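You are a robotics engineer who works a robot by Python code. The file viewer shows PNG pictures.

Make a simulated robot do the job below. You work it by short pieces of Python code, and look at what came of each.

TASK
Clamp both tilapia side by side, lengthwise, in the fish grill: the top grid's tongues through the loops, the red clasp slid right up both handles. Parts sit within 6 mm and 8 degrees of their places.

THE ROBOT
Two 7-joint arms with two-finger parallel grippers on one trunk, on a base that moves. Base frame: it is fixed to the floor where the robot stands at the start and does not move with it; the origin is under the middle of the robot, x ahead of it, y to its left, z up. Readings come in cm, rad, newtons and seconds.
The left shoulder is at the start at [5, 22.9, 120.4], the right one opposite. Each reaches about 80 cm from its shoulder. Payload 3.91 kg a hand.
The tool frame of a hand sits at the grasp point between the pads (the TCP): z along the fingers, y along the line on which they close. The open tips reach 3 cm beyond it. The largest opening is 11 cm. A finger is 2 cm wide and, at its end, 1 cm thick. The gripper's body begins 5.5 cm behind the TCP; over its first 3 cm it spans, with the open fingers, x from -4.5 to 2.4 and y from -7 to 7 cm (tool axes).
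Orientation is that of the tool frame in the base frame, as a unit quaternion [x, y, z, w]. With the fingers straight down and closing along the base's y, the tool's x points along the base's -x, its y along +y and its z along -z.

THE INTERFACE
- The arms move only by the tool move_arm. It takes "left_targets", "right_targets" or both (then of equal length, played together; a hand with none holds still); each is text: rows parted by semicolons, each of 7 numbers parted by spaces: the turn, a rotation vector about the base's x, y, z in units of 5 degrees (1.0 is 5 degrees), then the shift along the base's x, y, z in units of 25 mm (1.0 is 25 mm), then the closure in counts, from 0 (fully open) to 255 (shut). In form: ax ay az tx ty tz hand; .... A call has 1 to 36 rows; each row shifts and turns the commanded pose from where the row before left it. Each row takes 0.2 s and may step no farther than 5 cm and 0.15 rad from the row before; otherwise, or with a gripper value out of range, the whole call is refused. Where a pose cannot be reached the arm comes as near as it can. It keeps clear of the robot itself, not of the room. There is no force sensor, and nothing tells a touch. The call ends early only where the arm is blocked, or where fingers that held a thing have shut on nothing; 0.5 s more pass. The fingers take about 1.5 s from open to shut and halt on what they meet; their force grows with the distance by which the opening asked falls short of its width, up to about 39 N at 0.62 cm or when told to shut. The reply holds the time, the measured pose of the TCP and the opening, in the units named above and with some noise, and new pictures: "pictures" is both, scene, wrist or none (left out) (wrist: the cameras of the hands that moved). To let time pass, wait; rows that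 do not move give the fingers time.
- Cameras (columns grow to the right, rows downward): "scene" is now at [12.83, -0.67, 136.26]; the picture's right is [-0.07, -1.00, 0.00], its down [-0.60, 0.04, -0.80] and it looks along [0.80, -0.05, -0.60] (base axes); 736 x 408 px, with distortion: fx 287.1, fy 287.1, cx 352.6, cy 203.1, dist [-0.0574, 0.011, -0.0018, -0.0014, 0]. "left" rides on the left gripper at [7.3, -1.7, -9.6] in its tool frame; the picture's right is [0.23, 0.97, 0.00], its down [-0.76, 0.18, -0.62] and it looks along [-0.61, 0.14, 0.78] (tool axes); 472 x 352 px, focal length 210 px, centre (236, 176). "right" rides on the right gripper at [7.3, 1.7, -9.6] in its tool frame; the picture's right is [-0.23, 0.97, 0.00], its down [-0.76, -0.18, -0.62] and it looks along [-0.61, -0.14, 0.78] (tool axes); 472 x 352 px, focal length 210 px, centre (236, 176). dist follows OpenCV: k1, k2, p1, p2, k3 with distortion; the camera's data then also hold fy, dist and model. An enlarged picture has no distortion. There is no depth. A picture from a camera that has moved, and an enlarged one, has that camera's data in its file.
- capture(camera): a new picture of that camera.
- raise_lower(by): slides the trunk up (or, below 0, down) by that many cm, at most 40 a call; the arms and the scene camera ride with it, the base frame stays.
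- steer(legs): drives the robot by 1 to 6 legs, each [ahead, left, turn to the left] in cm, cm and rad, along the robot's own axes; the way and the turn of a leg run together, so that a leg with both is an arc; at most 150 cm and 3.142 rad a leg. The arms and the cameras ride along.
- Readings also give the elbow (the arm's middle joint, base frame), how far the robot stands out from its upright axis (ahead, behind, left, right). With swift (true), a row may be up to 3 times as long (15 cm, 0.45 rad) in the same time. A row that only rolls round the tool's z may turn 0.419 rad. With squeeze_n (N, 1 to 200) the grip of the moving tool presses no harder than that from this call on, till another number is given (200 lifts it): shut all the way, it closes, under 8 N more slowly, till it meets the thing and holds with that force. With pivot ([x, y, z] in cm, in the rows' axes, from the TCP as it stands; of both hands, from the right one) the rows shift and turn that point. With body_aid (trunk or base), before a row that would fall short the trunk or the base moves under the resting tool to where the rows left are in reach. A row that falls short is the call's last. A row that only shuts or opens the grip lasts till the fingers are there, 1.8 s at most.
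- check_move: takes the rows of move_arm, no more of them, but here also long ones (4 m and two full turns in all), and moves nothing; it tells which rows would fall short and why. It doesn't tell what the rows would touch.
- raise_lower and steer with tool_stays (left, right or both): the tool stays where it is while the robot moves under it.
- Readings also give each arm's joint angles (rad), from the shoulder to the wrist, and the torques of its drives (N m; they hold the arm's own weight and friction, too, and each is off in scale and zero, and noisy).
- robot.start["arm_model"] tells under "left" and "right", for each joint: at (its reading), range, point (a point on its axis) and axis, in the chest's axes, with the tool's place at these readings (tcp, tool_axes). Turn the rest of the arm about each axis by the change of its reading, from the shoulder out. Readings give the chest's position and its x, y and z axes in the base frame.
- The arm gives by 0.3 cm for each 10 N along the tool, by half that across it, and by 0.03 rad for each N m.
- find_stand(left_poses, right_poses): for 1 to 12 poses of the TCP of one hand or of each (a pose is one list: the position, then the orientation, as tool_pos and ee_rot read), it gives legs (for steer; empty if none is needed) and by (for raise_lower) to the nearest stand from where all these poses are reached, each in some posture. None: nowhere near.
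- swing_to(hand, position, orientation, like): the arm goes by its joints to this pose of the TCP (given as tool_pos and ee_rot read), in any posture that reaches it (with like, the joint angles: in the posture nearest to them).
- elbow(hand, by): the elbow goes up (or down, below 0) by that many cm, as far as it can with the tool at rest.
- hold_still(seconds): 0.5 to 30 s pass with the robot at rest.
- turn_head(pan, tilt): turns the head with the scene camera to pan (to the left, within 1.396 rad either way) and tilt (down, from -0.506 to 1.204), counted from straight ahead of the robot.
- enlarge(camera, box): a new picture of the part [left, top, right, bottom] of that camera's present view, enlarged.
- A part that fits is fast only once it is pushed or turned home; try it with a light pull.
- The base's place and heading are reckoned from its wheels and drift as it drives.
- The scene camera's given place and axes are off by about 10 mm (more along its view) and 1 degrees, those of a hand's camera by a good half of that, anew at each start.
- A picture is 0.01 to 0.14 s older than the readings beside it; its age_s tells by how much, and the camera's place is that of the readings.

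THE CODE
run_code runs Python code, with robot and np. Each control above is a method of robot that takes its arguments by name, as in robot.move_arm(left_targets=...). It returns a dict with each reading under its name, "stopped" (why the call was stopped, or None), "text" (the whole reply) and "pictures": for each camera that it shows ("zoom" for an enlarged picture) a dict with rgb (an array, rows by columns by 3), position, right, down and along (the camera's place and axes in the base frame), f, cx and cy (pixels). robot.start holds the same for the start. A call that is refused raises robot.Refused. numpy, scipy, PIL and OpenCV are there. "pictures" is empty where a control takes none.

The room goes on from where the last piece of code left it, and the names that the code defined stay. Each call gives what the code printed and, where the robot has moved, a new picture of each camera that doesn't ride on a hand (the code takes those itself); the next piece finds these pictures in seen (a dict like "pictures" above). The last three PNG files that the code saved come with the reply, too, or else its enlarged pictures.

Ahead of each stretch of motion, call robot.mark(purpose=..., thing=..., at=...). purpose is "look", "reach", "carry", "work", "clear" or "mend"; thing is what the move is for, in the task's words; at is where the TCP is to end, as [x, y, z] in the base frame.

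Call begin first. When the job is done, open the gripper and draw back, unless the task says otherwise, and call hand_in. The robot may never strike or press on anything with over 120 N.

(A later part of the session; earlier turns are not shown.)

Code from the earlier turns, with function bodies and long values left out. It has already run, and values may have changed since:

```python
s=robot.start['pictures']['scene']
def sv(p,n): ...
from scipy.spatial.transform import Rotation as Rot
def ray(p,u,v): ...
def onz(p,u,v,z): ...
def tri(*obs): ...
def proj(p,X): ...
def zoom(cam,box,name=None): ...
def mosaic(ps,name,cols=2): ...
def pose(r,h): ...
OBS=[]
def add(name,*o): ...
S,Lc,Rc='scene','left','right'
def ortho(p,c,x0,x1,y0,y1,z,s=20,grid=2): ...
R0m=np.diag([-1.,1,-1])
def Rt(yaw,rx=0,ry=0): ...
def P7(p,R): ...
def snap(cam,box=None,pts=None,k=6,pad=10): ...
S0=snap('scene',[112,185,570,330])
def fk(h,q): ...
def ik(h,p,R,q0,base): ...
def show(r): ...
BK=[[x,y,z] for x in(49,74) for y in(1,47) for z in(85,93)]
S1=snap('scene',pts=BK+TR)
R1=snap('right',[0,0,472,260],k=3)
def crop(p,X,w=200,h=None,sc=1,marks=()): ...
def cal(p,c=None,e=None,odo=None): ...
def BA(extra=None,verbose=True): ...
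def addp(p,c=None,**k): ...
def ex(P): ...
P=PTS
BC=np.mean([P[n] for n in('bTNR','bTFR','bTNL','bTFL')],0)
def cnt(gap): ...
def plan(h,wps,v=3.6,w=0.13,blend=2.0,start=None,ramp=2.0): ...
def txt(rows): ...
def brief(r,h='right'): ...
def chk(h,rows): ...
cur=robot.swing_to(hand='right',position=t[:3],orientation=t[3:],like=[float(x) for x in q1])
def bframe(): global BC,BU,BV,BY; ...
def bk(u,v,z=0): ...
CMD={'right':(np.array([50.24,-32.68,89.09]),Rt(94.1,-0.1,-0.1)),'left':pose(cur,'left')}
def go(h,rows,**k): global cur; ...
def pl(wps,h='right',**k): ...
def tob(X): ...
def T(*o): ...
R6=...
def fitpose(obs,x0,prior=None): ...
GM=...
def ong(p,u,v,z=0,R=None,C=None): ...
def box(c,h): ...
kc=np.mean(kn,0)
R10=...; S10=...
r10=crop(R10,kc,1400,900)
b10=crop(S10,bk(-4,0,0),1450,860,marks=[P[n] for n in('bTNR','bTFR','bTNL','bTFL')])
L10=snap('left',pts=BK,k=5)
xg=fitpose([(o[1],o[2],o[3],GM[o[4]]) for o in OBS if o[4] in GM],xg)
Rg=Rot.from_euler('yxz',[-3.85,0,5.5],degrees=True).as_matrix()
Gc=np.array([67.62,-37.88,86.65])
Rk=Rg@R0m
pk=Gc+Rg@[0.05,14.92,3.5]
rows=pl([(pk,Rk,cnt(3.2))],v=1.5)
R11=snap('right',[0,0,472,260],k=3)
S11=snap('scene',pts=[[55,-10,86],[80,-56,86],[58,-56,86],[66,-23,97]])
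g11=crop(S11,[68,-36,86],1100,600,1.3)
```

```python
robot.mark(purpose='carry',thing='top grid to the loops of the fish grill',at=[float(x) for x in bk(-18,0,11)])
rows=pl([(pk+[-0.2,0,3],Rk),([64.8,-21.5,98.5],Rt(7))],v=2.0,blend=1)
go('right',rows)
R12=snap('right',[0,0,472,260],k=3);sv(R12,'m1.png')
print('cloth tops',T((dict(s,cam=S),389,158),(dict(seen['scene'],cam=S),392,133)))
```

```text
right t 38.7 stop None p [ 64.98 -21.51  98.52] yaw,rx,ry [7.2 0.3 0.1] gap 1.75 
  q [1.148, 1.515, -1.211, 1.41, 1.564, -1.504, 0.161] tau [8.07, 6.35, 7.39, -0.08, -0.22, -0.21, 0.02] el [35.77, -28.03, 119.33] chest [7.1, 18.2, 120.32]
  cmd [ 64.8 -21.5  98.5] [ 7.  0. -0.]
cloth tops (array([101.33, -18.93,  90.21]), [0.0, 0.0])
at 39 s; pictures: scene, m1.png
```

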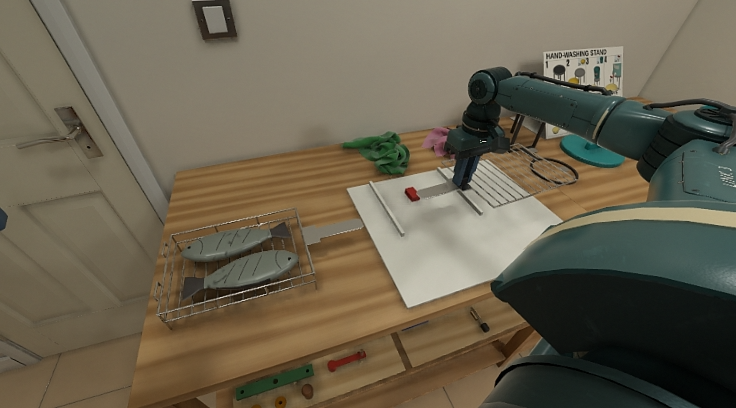

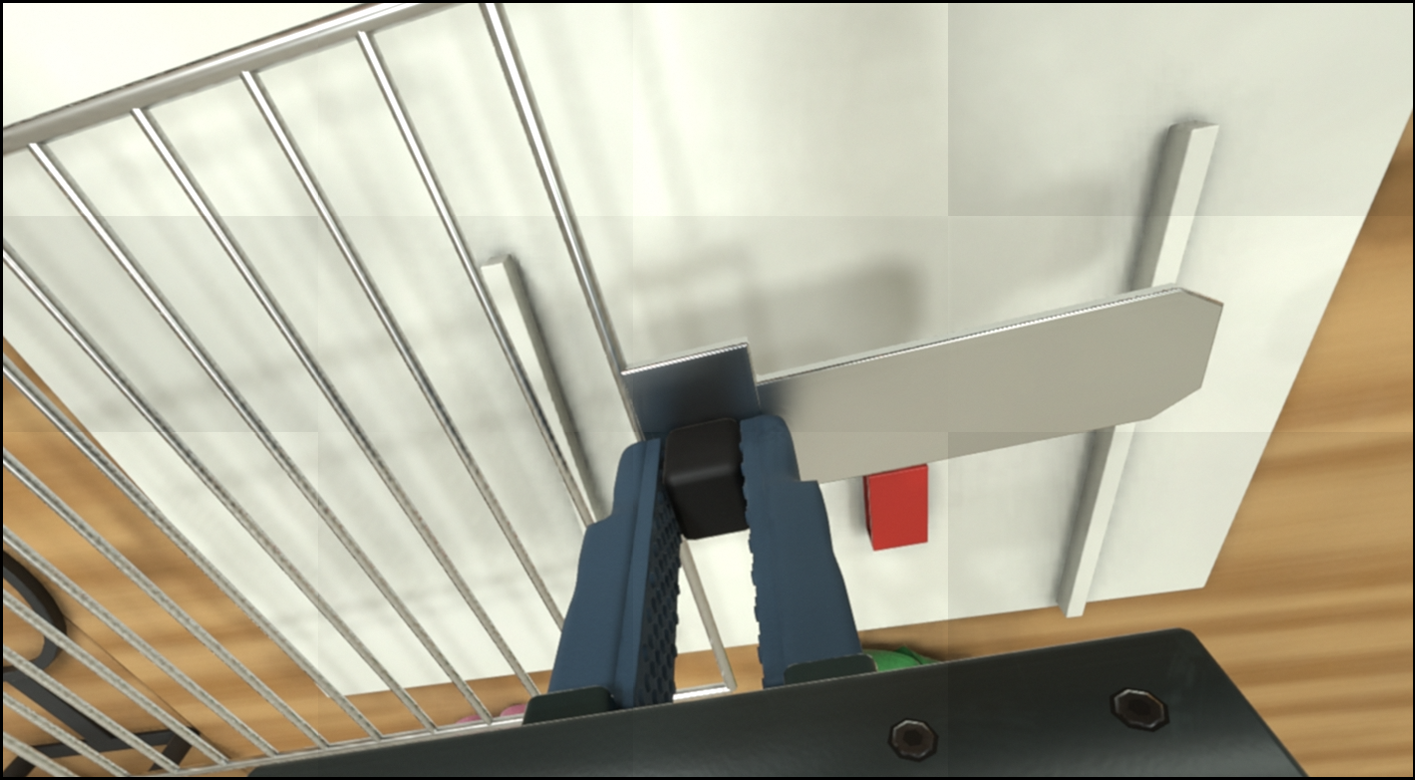

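```python
BC=BC-0.17*BV;BY=BY-0.25;a=np.radians(BY);BU=np.array([-np.sin(a),np.cos(a),0]);BV=np.array([np.cos(a),np.sin(a),0])
TIP=np.array([30.8,0,-3.65]) # tongue tips from TCP, in (u,v,z) of the grid
def gpose(u,v,z,tilt,dyaw=0,roll=0):
    Rw=(Rot.from_euler('z',BY+dyaw,degrees=True)*Rot.from_euler('x',-tilt,degrees=True)*Rot.from_euler('y',roll,degrees=True)).as_matrix()
    return bk(u,v,z)-Rw@np.array([TIP[1],TIP[0],TIP[2]]),Rw@Rt(180)
rows=pl([([63,-15,101.5],Rt(45)),([62,-4,102.5],Rt(105)),([62.2,7,103],Rt(168,-3)),gpose(11.3,0,2.4,10)],blend=3,w=0.135)
chk('right',rows)
go('right',rows)
GB=[bk(u,v,z) for u in(-31,17) for v in(-11,11) for z in(-4,9)]
S13=snap('scene',pts=GB);L13=snap('left',pts=GB,k=5)
b13=crop(S13,bk(-3,0,2),1450,900);sv(b13,'m1.png');l13=crop(L13,bk(-4,0,2),1300,950);sv(l13,'m2.png')
R13=snap('right',[0,0,472,260],k=3);sv(R13,'m3.png')
```

```text
26 every row is in reach
right t 44.4 stop None p [ 62.39  11.01 102.13] yaw,rx,ry [-176.1   -9.8   -0.8] gap 1.75 
  q [1.433, 0.84, -1.367, 1.651, 1.407, -1.833, -2.028] tau [15.52, 0.72, 7.37, 0.64, -0.05, -0.16, 0.0] el [49.39, -12.57, 117.8] chest [7.18, 18.1, 120.49]
  cmd [ 62.24  11.02 102.1 ] [-176.3  -10.    -0.6]
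at 44 s; pictures: scene, m1.png, m2.png, m3.png
```

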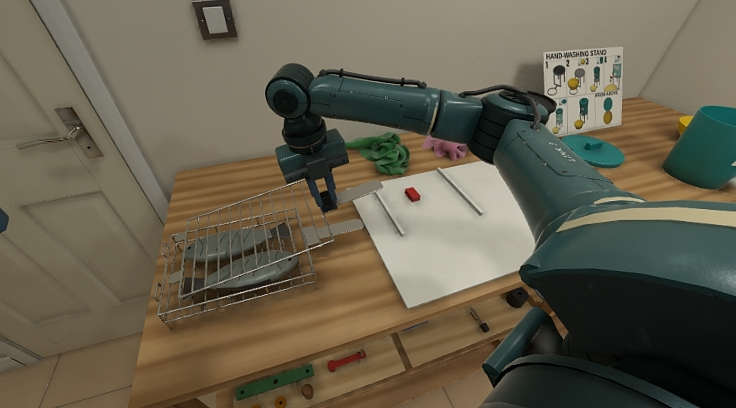

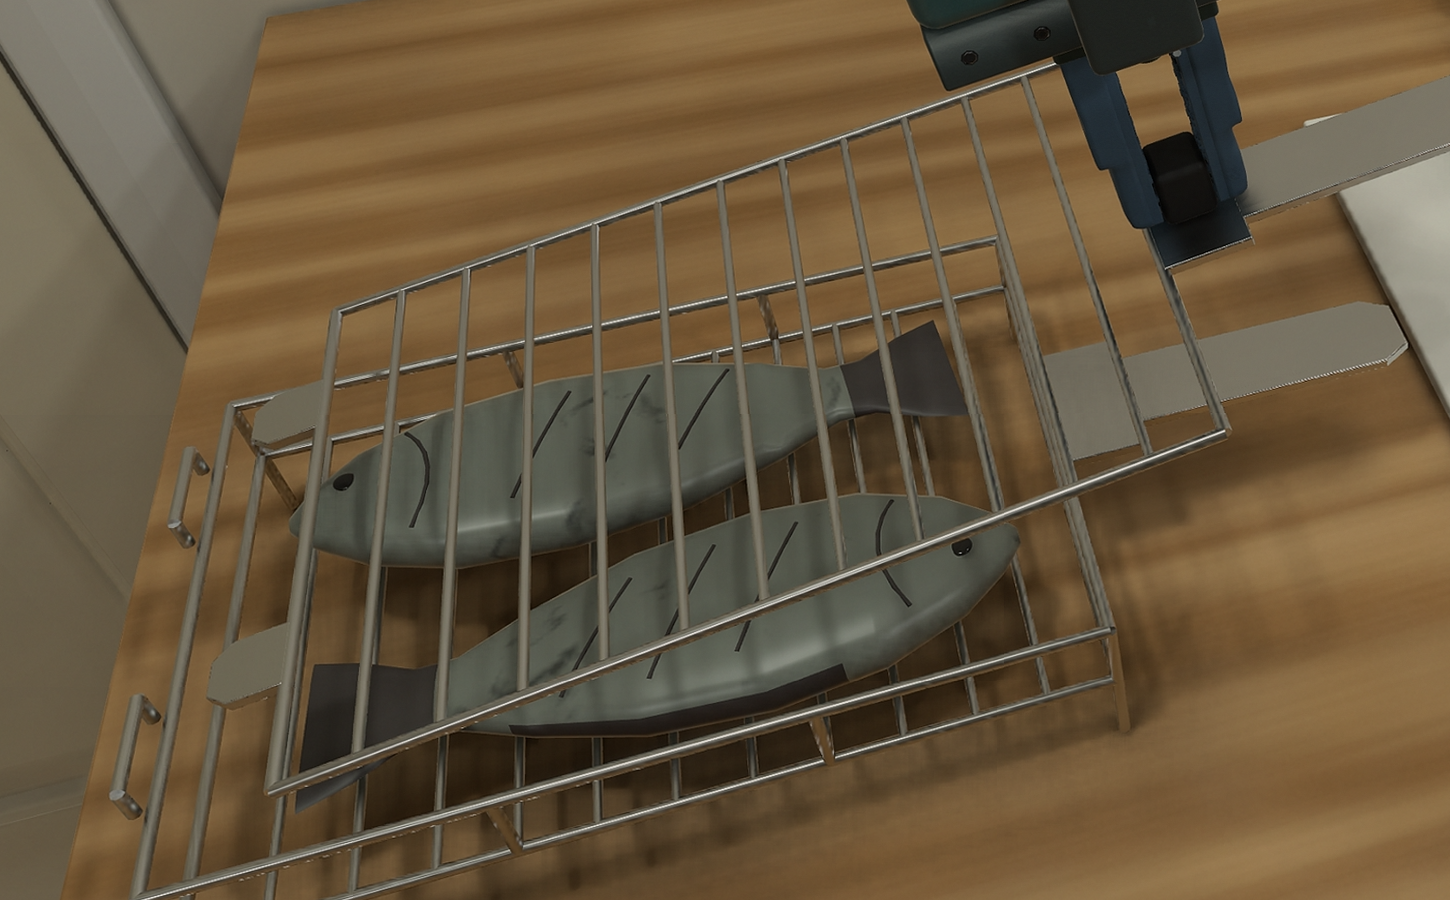

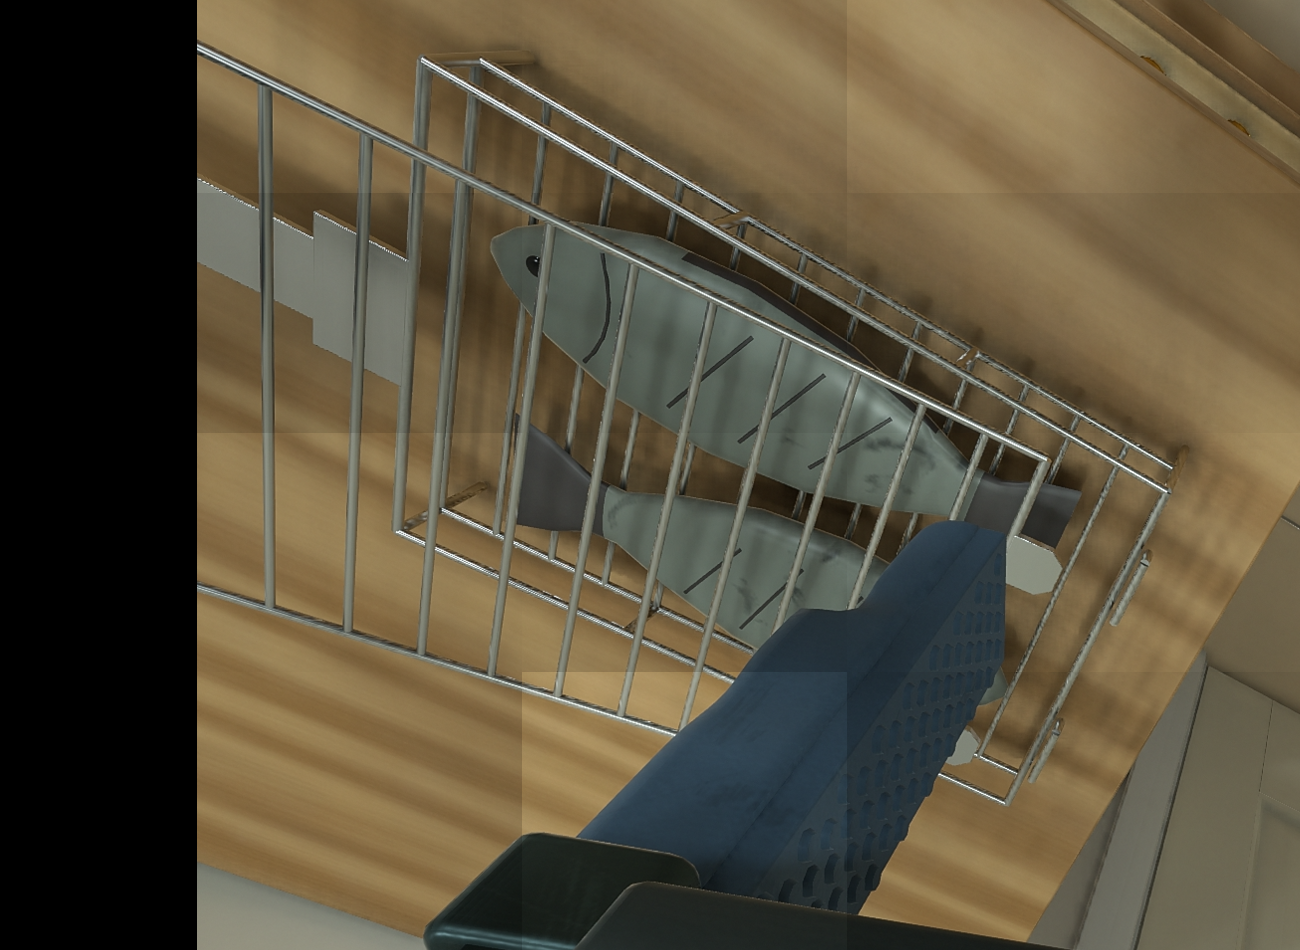

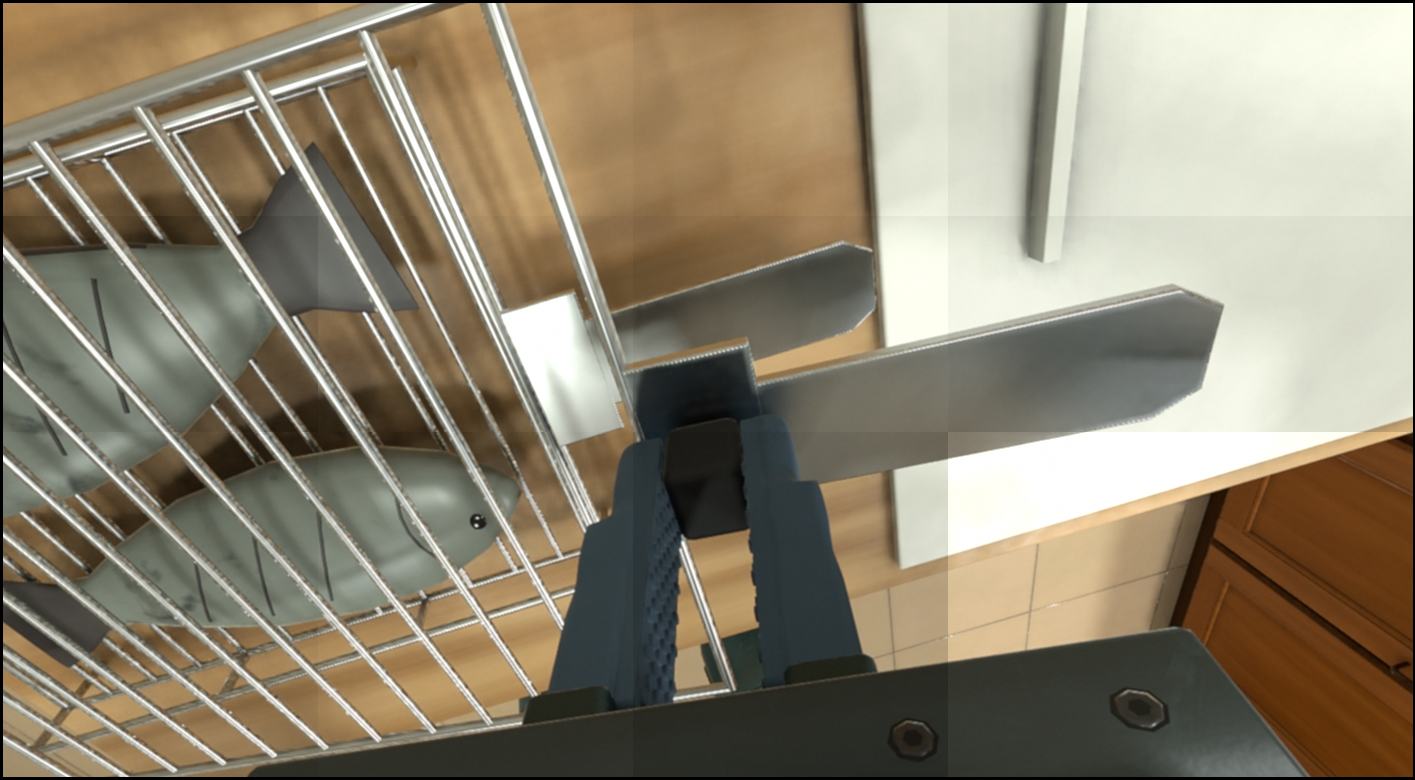

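```python
def gw(k,side): return [side*9.48,13.48-k*26.96/12,0]
def rel(xb,xg):
    Rb=Rot.from_euler('yxz',xb[3:6],degrees=True).as_matrix();Rg=Rot.from_euler('yxz',xg[3:6],degrees=True).as_matrix()
    print('basket',xb.round(2),'grid',xg.round(2),'rel roll,pitch,yaw',Rot.from_matrix(Rb.T@Rg).as_euler('yxz',degrees=True).round(2))
    for n,m in dict(tipN=[-5,15.9,0],tipF=[5,15.9,0],centre=[0,0,0],knob=[0,-14.95,0],htip=[0,-26.5,0]).items(): print(n,'(v,u,z)',(Rb.T@(xg[:3]+Rg@m-xb[:3])).round(2))
    return Rb,Rg
ob=[(b13,1110,630,gw(12,-1)),(b13,997,241,gw(12,1)),(b13,234,406,gw(0,1)),(b13,139,897,gw(0,-1)),(l13,424,61,gw(12,-1)),(l13,399,531,gw(12,1)),(l13,1167,491,gw(0,-1)),(l13,1007,801,gw(0,1))]
xb=fitpose(ob,[*BC,0,0,BY])
og=[(b13,273,791,gw(0,-1)),(b13,1224,433,gw(12,-1)),(b13,337,313,gw(0,1)),(b13,595,225,gw(4,1)),(b13,964,97,gw(10,1)),(b13,603,664,gw(4,-1)),(l13,1044,459,gw(0,-1)),(l13,787,337,gw(4,-1)),(l13,264,83,gw(10,-1)),(l13,270,608,gw(10,1)),(l13,680,734,gw(4,1))]
xg=fitpose(og,[*BC,0,-10,BY]);Rb_,Rg_=rel(xb,xg)
for n,o in dict(N1=[(b13,207,693),(l13,1064,572)],N2=[(b13,214,659),(l13,1050,592)],N0=[(b13,227,706),(l13,1054,550)],F1=[(b13,252,438),(l13,980,744)],F2=[(b13,258,412),(l13,969,762)]).items():
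    X,e=T(*o);print(n,(Rb_.T@(X-xb[:3])).round(2),(Rg_.T@(X-xg[:3])).round(2),e)
for n,o in dict(FtF=[(b13,190,452),(l13,1033,780)],FtN=[(b13,175,526),(l13,1056,732)],NtF=[(b13,138,699),(l13,1113,623)],NtN=[(b13,118,796),(l13,1142,564)]).items():
    X,e=T(*o);print(n,(Rb_.T@(X-xb[:3])).round(2),e)
print('tcp in grid',Rg_.T@(np.array(cur['right_tool_pos'])-xg[:3]))
mosaic([crop(S13,bk(12.5,v,1),240,sc=3) for v in(-5,5)],'m1.png')
```

```text
res cm [ 0.05 -0.05  0.1  -0.03 -0.03  0.09 -0.02  0.08  0.02  0.04  0.   -0.05
 -0.02  0.04 -0.    0.1 ]
res cm [-0.01 -0.03  0.04 -0.08  0.04  0.    0.01 -0.02  0.    0.    0.06  0.01
  0.09  0.06  0.03 -0.07  0.01 -0.07  0.03  0.    0.02  0.07]
basket [6.115e+01 2.939e+01 9.074e+01 2.200e-01 2.000e-02 3.760e+00] grid [61.47 25.15 96.17 -0.24 -9.98  3.57] rel roll,pitch,yaw [ -0.46 -10.    -0.23]
tipN (v,u,z) [-4.92 11.42  2.63]
tipF (v,u,z) [ 5.08 11.4   2.71]
centre (v,u,z) [ 0.02 -4.25  5.43]
knob (v,u,z) [ -0.04 -18.97   8.03]
htip (v,u,z) [ -0.08 -30.34  10.04]
N1 [-5.35 11.29  2.74] [-5.43 15.75  0.09] [0.03, 0.03]
N2 [-4.35 11.14  2.97] [-4.43 15.57  0.28] [0.02, 0.02]
N0 [-6.13 10.61  2.92] [-6.21 15.04  0.15] [0.02, 0.02]
F1 [ 4.45 11.2   2.94] [ 4.37 15.66  0.2 ] [0.04, 0.04]
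F2 [ 5.59 11.12  3.01] [ 5.51 15.58  0.24] [0.01, 0.01]
FtF [ 6.59 14.04  1.03] [0.02, 0.02]
FtN [ 3.27 13.97  1.11] [0.02, 0.02]
NtF [-3.41 13.98  1.09] [0.03, 0.03]
NtN [-6.66 13.93  1.12] [0.07, 0.07]
tcp in grid [  0.05305063 -14.98658871   3.41220498]
at 44 s; pictures: m1.png
```

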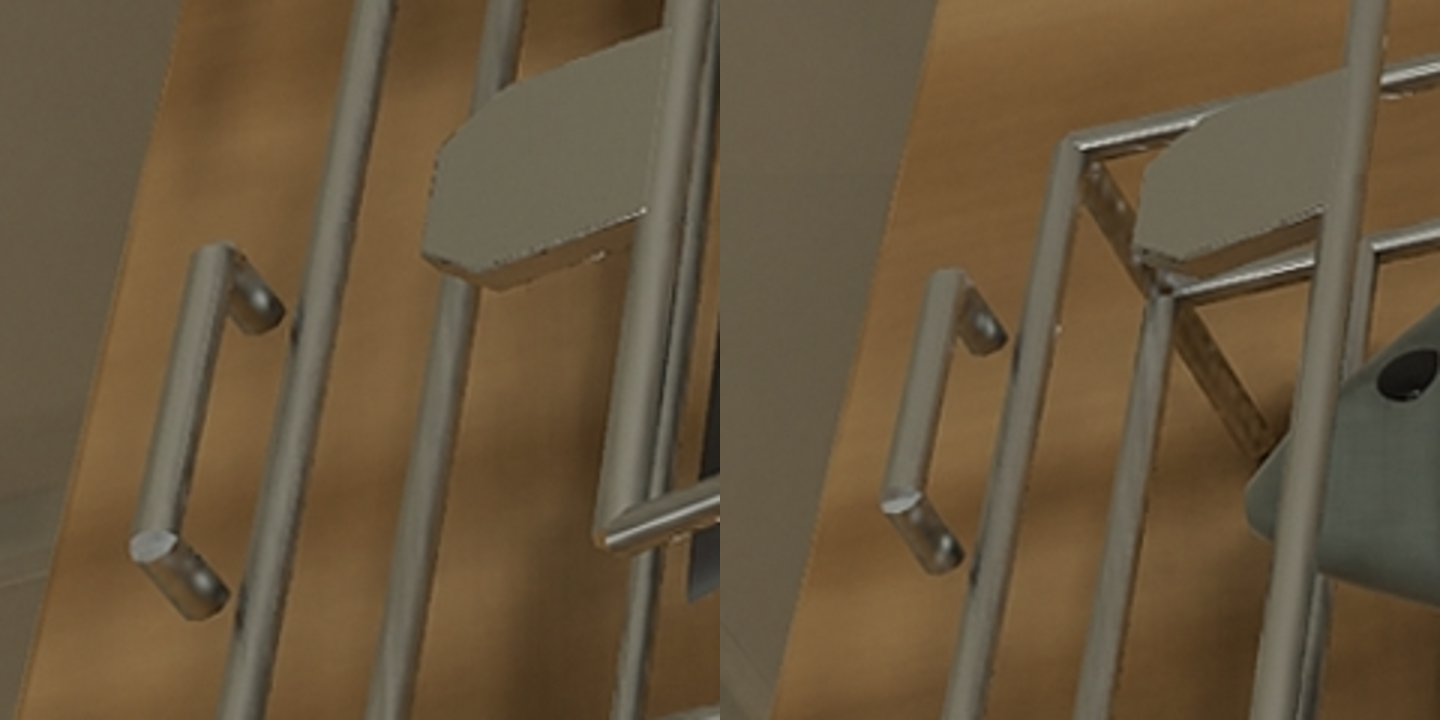

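```python
def setref():
    global REF
    REF=(Rg_.T@(CMD['right'][0]-xg[:3]),Rg_.T@CMD['right'][1])
setref()
def gp(u,z,tilt,v=0,pt=15.7):
    Rn=Rb_@Rot.from_euler('x',-tilt,degrees=True).as_matrix();c=xb[:3]+Rb_@[v,u,z]-Rn@[0,pt,0]
    return c+Rn@REF[0],Rn@REF[1]
rows=pl([gp(12.3,1.0,10,-0.03),gp(13.35,0.62,10,-0.03)],v=1.0,blend=0.3)
go('right',rows)
def look2():
    GB=[bk(u,v,z) for u in(-29,17) for v in(-11,11) for z in(-4,7)]
    Sx=snap('scene',pts=GB);Lx=snap('left',pts=GB,k=6)
    return Sx,Lx
S14,L14=look2()
b14=crop(S14,bk(12,0,0.5),360,600,sc=1.6);l14=crop(L14,bk(12,-1,0.5),420,480,sc=2);mosaic([b14,l14],'m1.png')
mosaic([crop(S14,bk(12.5,v,1),240,sc=3) for v in(-5,5)],'m2.png')
```

```text
right t 45.8 stop None p [ 62.26  13.3  100.01] yaw,rx,ry [-176.2  -10.2   -0.3] gap 1.75 
  q [1.4, 0.773, -1.382, 1.611, 1.381, -1.806, -2.002] tau [15.52, 1.11, 7.46, 0.29, 0.03, -0.2, 0.07] el [49.85, -10.72, 116.56] chest [7.17, 18.1, 120.49]
  cmd [ 62.13  13.16 100.02] [-176.1  -10.    -0.2]
at 46 s; pictures: scene, m1.png, m2.png
```

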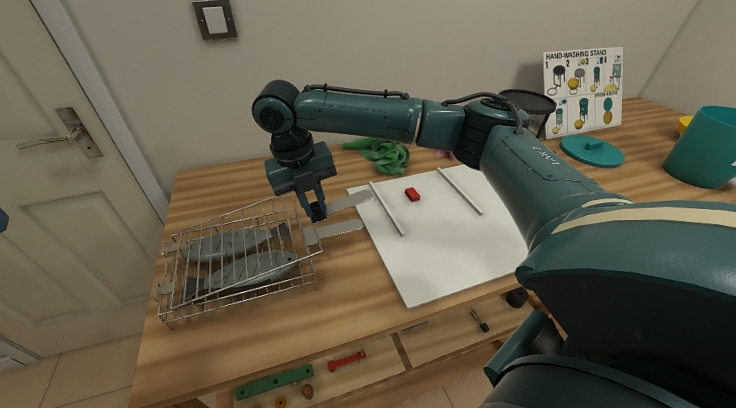

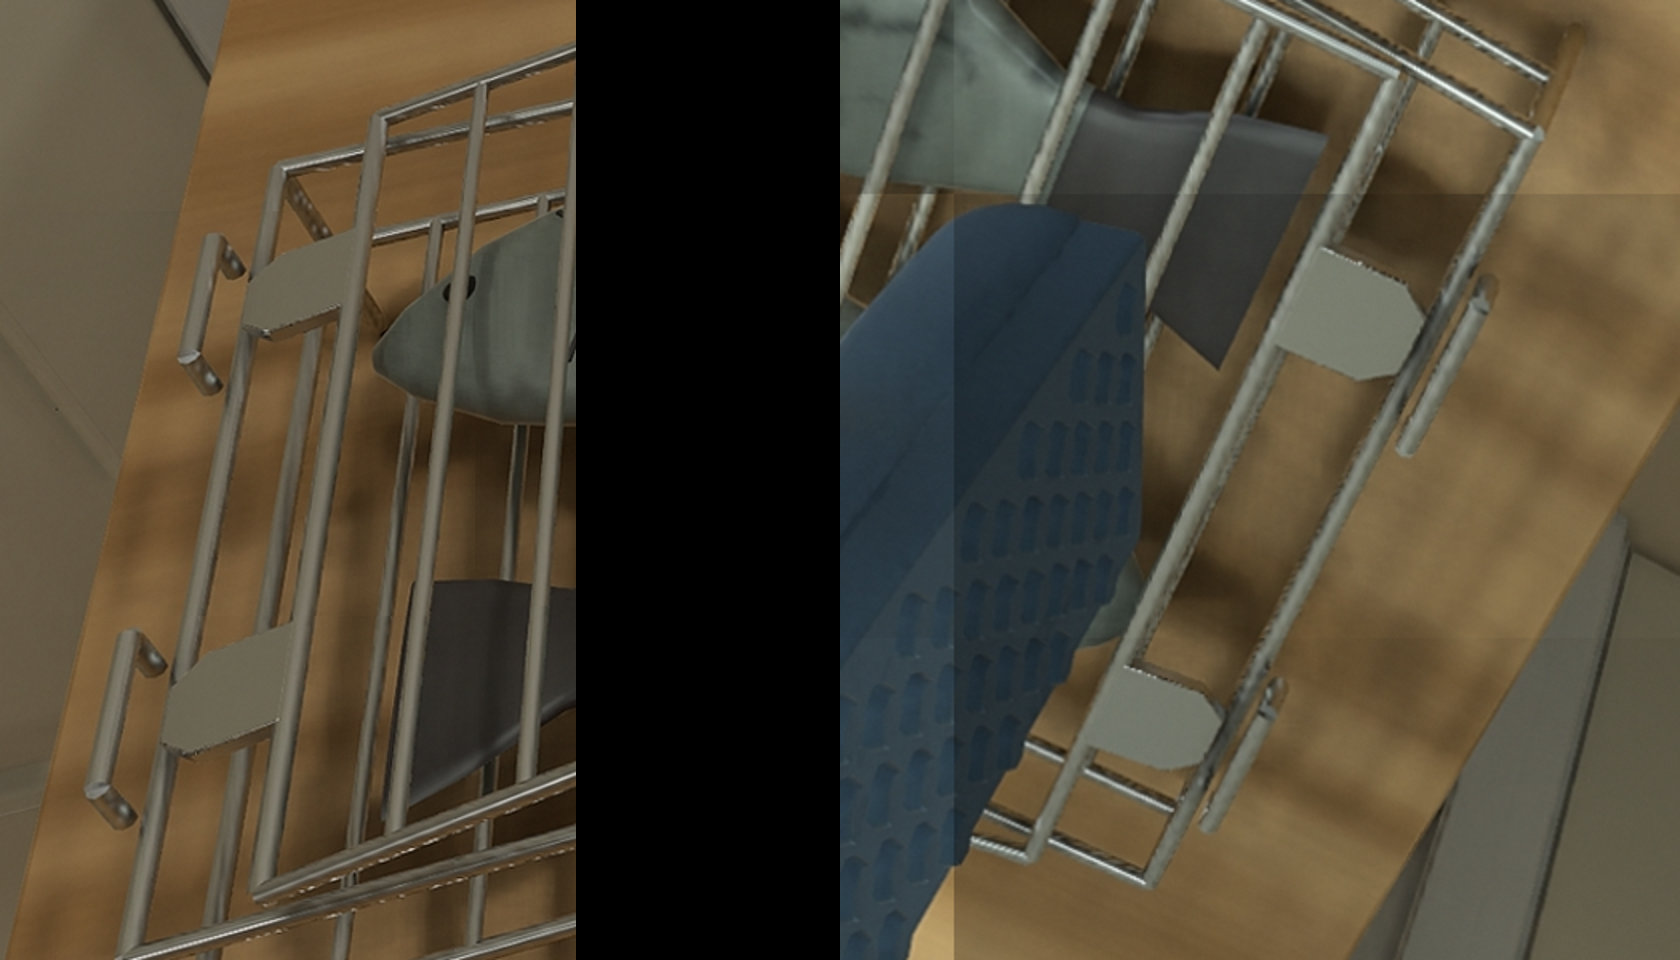

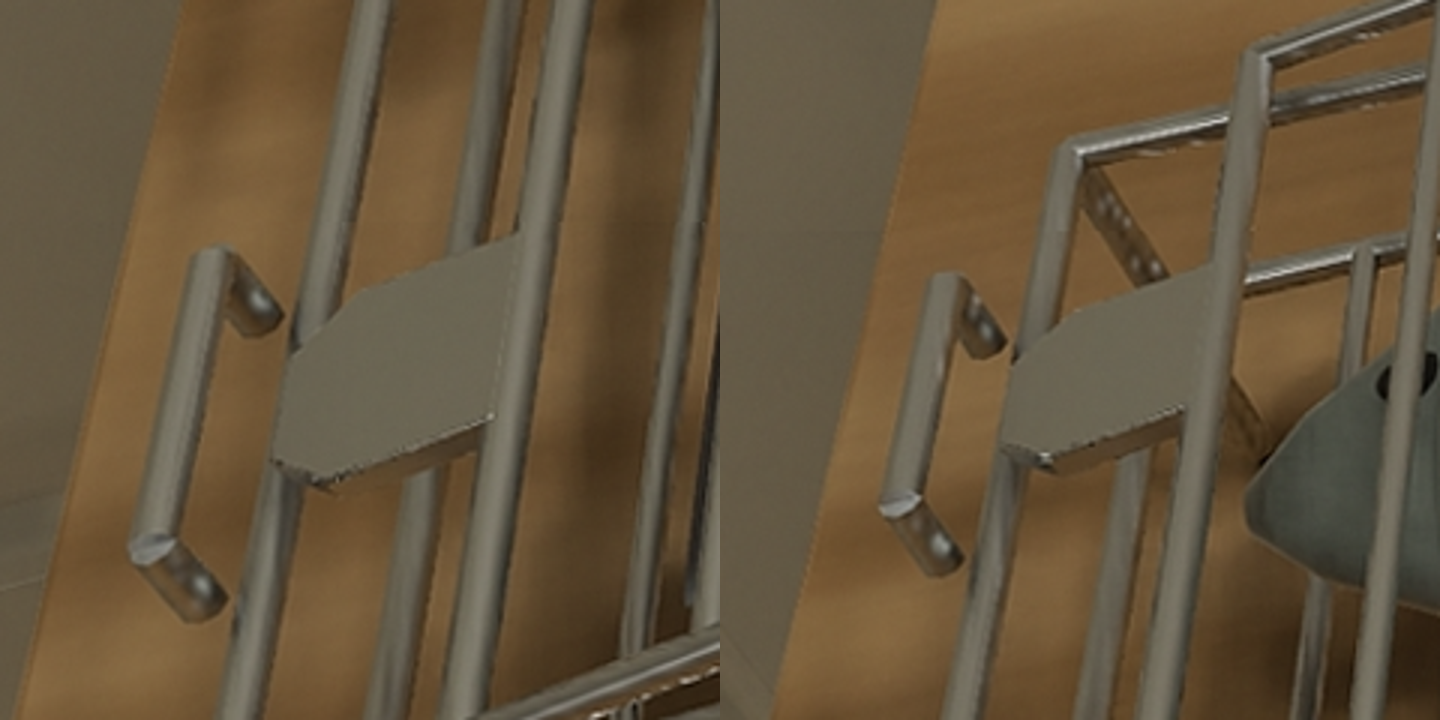

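```python
Q={}
for n,o in dict(bN=[(b14,127,957),(l14,1532-840,135)],bF=[(b14,279,169),(l14,1151-840,883)],gN=[(b14,261,890),(l14,1392-840,75)],gF=[(b14,380,120),(l14,1033-840,858)],
   N1=[(b14,163,740),(l14,1425-840,323)],N2=[(b14,171,686),(l14,1398-840,372)],F1=[(b14,242,322),(l14,1225-840,716)],F2=[(b14,249,277),(l14,1201-840,761)],
   NtF=[(b14,129,636),(l14,1405-840,451)],NtN=[(b14,98,791),(l14,1479-840,307)],FtF=[(b14,214,240),(l14,1209-840,828)],FtN=[(b14,190,358),(l14,1269-840,712)]).items():
    X,e=T(*o);Q[n]=Rb_.T@(X-xb[:3]);print(n,Q[n].round(2),e)
```

```text
bN [-9.54 13.49  0.12] [0.01, 0.01]
bF [ 9.45 13.53  0.08] [0.03, 0.03]
gN [-9.62 11.08  1.03] [0.0, 0.0]
gF [ 9.46 11.24  0.85] [0.01, 0.01]
N1 [-5.64 13.31  0.65] [0.02, 0.02]
N2 [-4.59 13.28  0.79] [0.01, 0.01]
F1 [ 4.13 13.29  0.82] [0.09, 0.09]
F2 [ 5.32 13.28  0.9 ] [0.08, 0.08]
NtF [-3.39 14.03  1.07] [0.02, 0.02]
NtN [-6.66 14.01  1.04] [0.01, 0.01]
FtF [ 6.62 14.04  1.04] [0.01, 0.01]
FtN [ 3.33 14.03  1.03] [0.02, 0.02]
at 46 s; pictures: none, as the robot has not moved
```

```python
w=gp(15.45,0.27,10,0.05)
robot.mark(purpose='work',thing="top grid's tongues through the loops",at=[float(x) for x in w[0]])
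rows=pl([w],v=0.7)
go('right',rows)
S15=snap('scene',pts=[bk(u,v,z) for u in(8,17) for v in(-11,11) for z in(-2,3)]);L15=snap('left',pts=[bk(u,v,z) for u in(8,17) for v in(-11,11) for z in(-2,3)])
b15=crop(S15,bk(13,0,0.5),360,620,sc=1.5);l15=crop(L15,bk(13,-1,0.5),420,480,sc=2);mosaic([b15,l15],'m1.png')
```

```text
right t 47.4 stop None p [62.02 15.24 99.76] yaw,rx,ry [-176.2  -10.2   -0.3] gap 1.75 
  q [1.396, 0.712, -1.386, 1.571, 1.374, -1.805, -1.981] tau [16.14, 0.56, 7.48, 0.71, 0.07, -0.16, 0.04] el [50.03, -9.2, 116.4] chest [7.16, 18.09, 120.49]
  cmd [62.07 15.26 99.67] [-176.1  -10.    -0.2]
at 47 s; pictures: scene, m1.png
```

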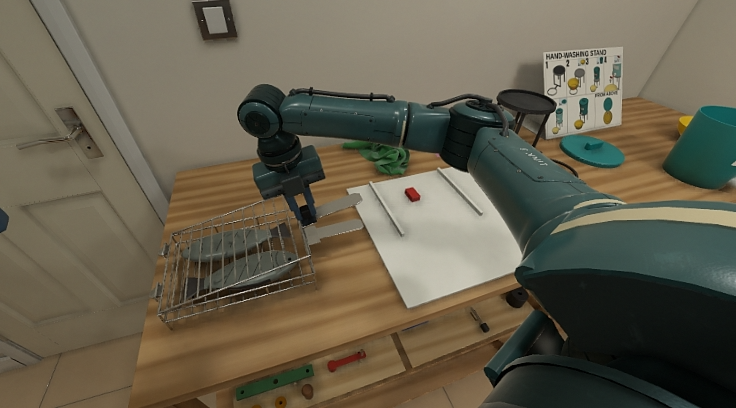

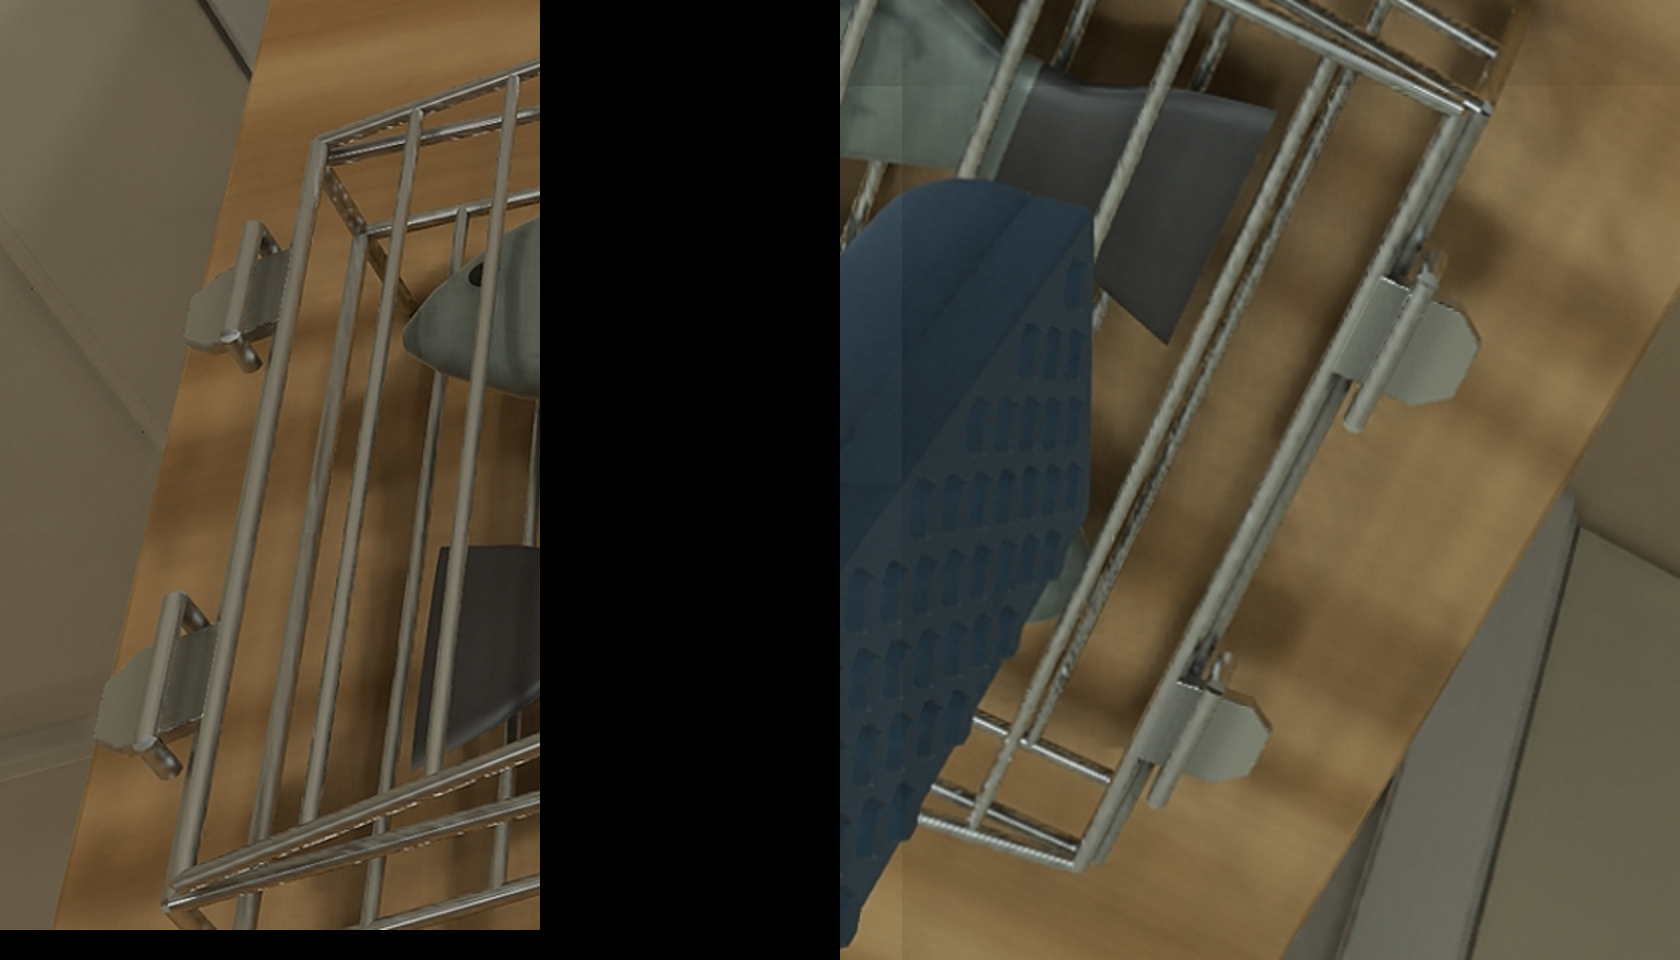

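```python
w=gp(13.52,0.52,0.3,0.05,pt=13.48)
robot.mark(purpose='work',thing="top grid down onto the fish",at=[float(x) for x in w[0]])
rows=pl([gp(13.45,0.58,5,0.05,pt=13.48),w],v=1.0,blend=0.5)
go('right',rows)
S16,L16=look2()
b16=crop(S16,bk(-6,0,0),1480,900);sv(b16,'m1.png');l16=crop(L16,bk(-5,0,0),1500,1100,0.9);sv(l16,'m2.png')
R16=snap('right',[0,0,472,260],k=3);sv(R16,'m3.png')
```

```text
right t 49.2 stop None p [62.24 14.56 94.84] yaw,rx,ry [-176.1   -0.3    0.7] gap 1.75 
  q [1.264, 0.812, -1.346, 1.607, 1.368, -1.585, -2.044] tau [14.68, 2.12, 7.77, 1.1, 0.1, 0.02, 0.09] el [48.94, -12.23, 114.08] chest [7.17, 18.09, 120.49]
  cmd [62.1  14.51 94.79] [-176.1   -0.3    0.4]
at 49 s; pictures: scene, m1.png, m2.png, m3.png
```

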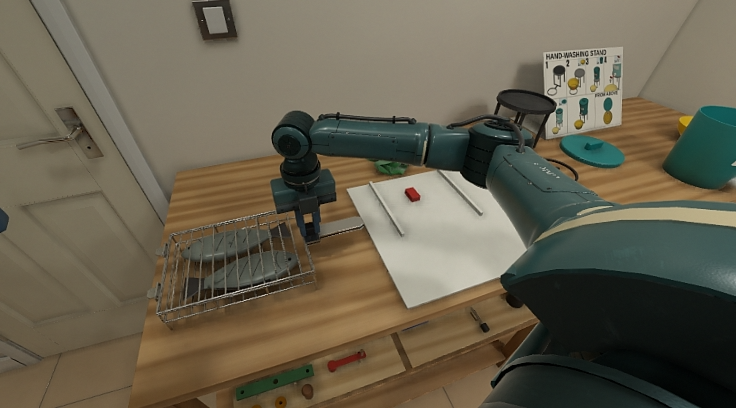

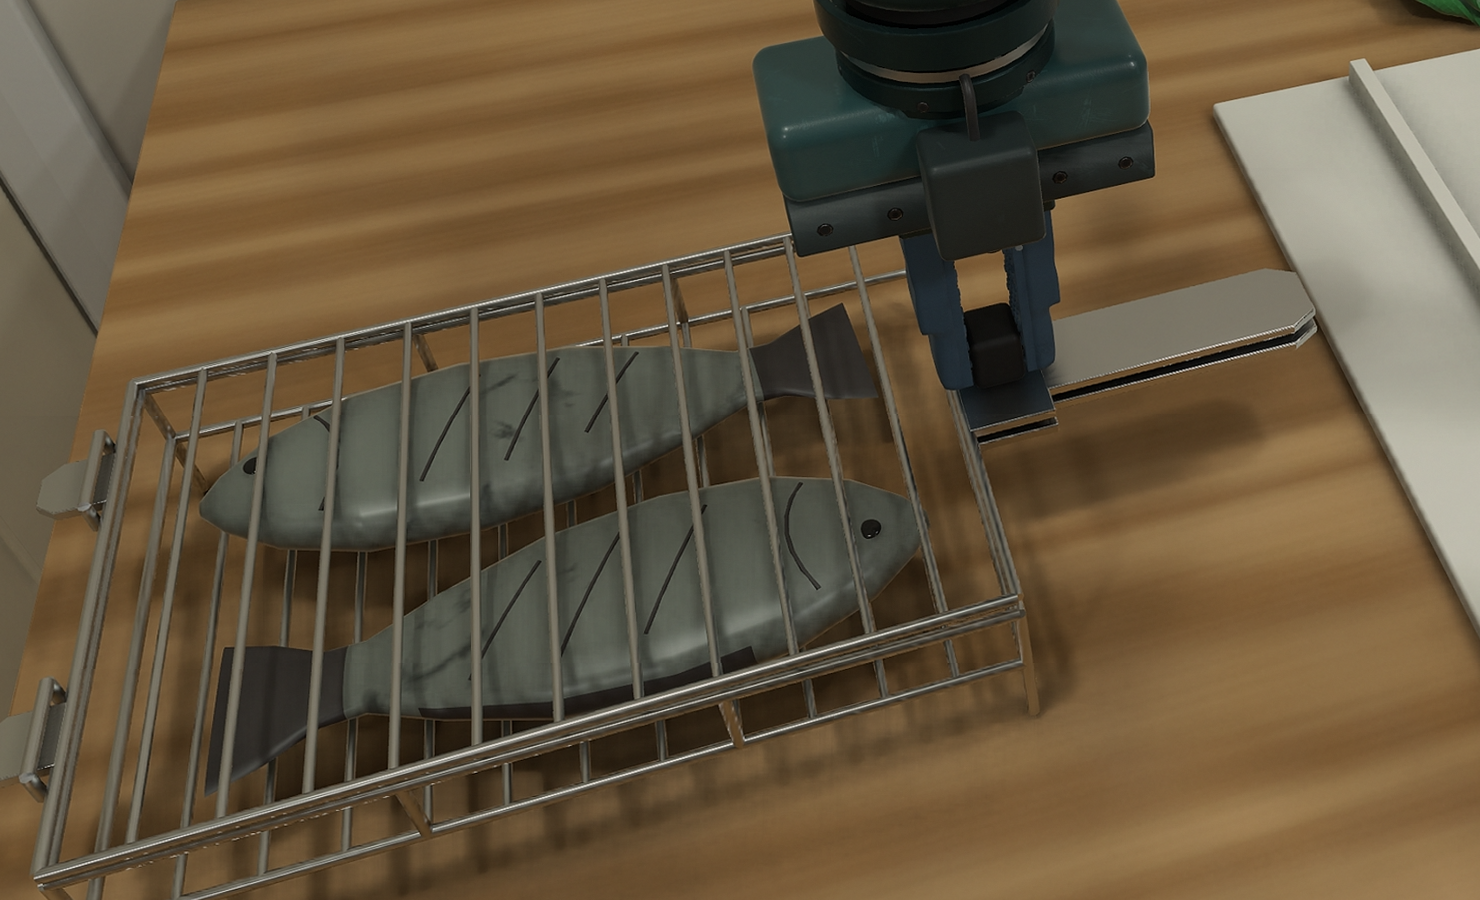

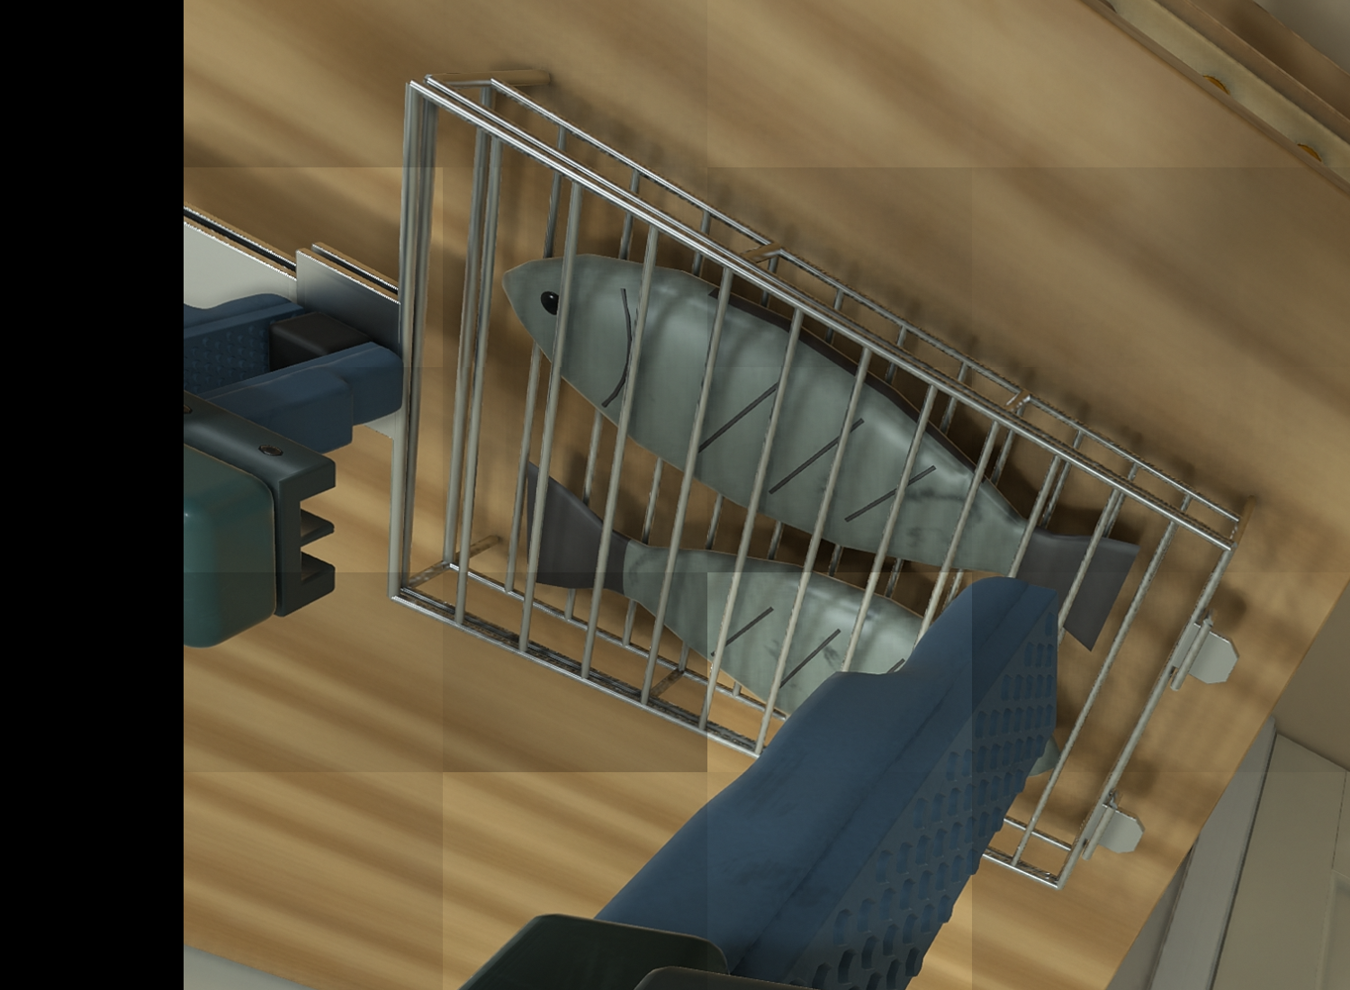

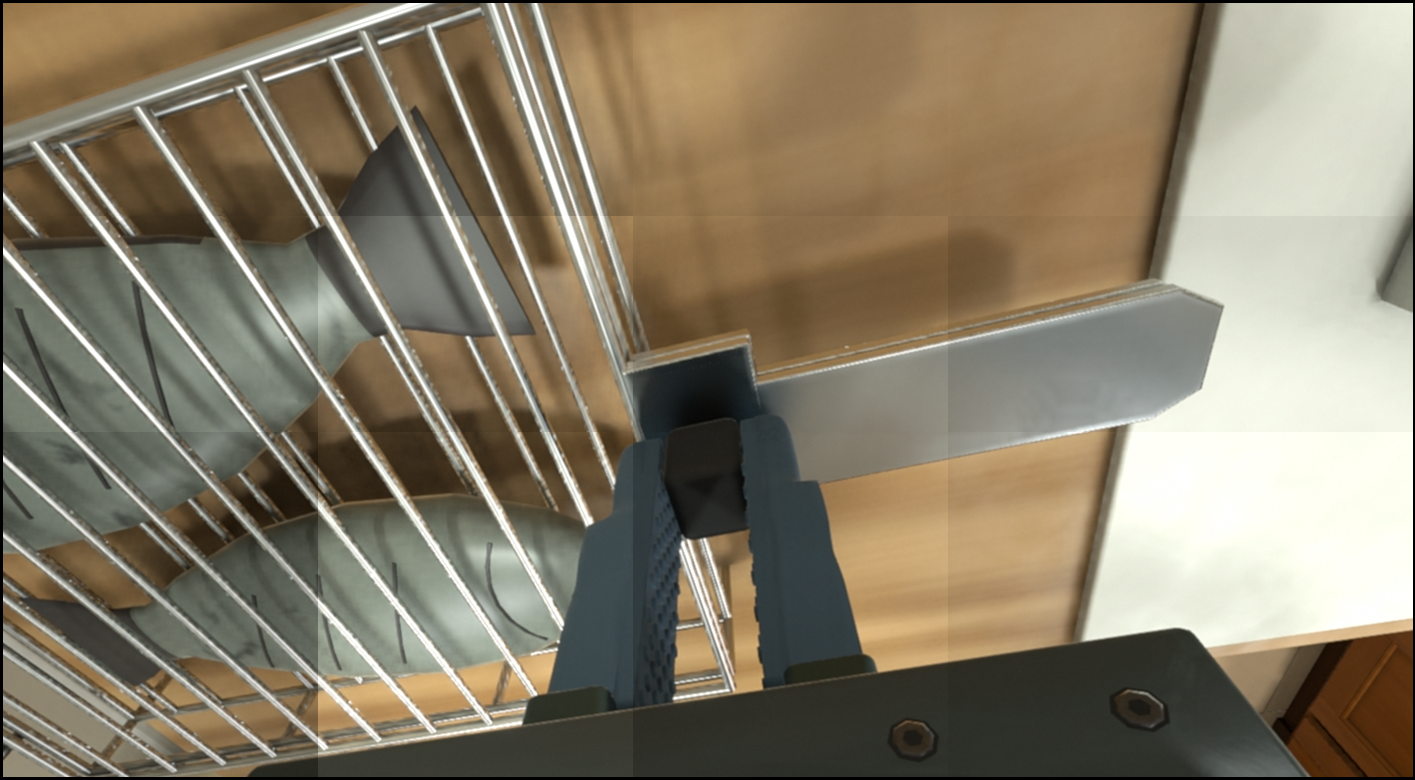

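```python
R16z=snap('right',[220,70,420,160],k=6)
a1=crop(S16,bk(-25.5,-1,0.4),120,sc=4);a2=crop(R16z,bk(-25.5,1,0.4),240,sc=2);a3=crop(S16,bk(-16.5,-2,0.4),120,sc=4);a4=crop(R16z,bk(-16.3,2.2,0.4),160,sc=3);a5=crop(L16,bk(-16.5,-2,0.4),120,sc=4)
mosaic([a1,a2,a3,a4,a5],'m1.png',3)
cc=[73,-14,86.3]
c1=crop(S0,cc,120,sc=4);c2=crop(S1,cc,140,sc=3.4);c3=crop(R1,cc,96,sc=5);c4=crop(R6,cc,240,sc=2);c5=crop(R10,cc,160,sc=3);c6=crop(R11,cc,160,sc=3)
mosaic([c1,c2,c3,c4,c5,c6],'m2.png',3)
```

```text
at 49 s; pictures: m1.png, m2.png
```

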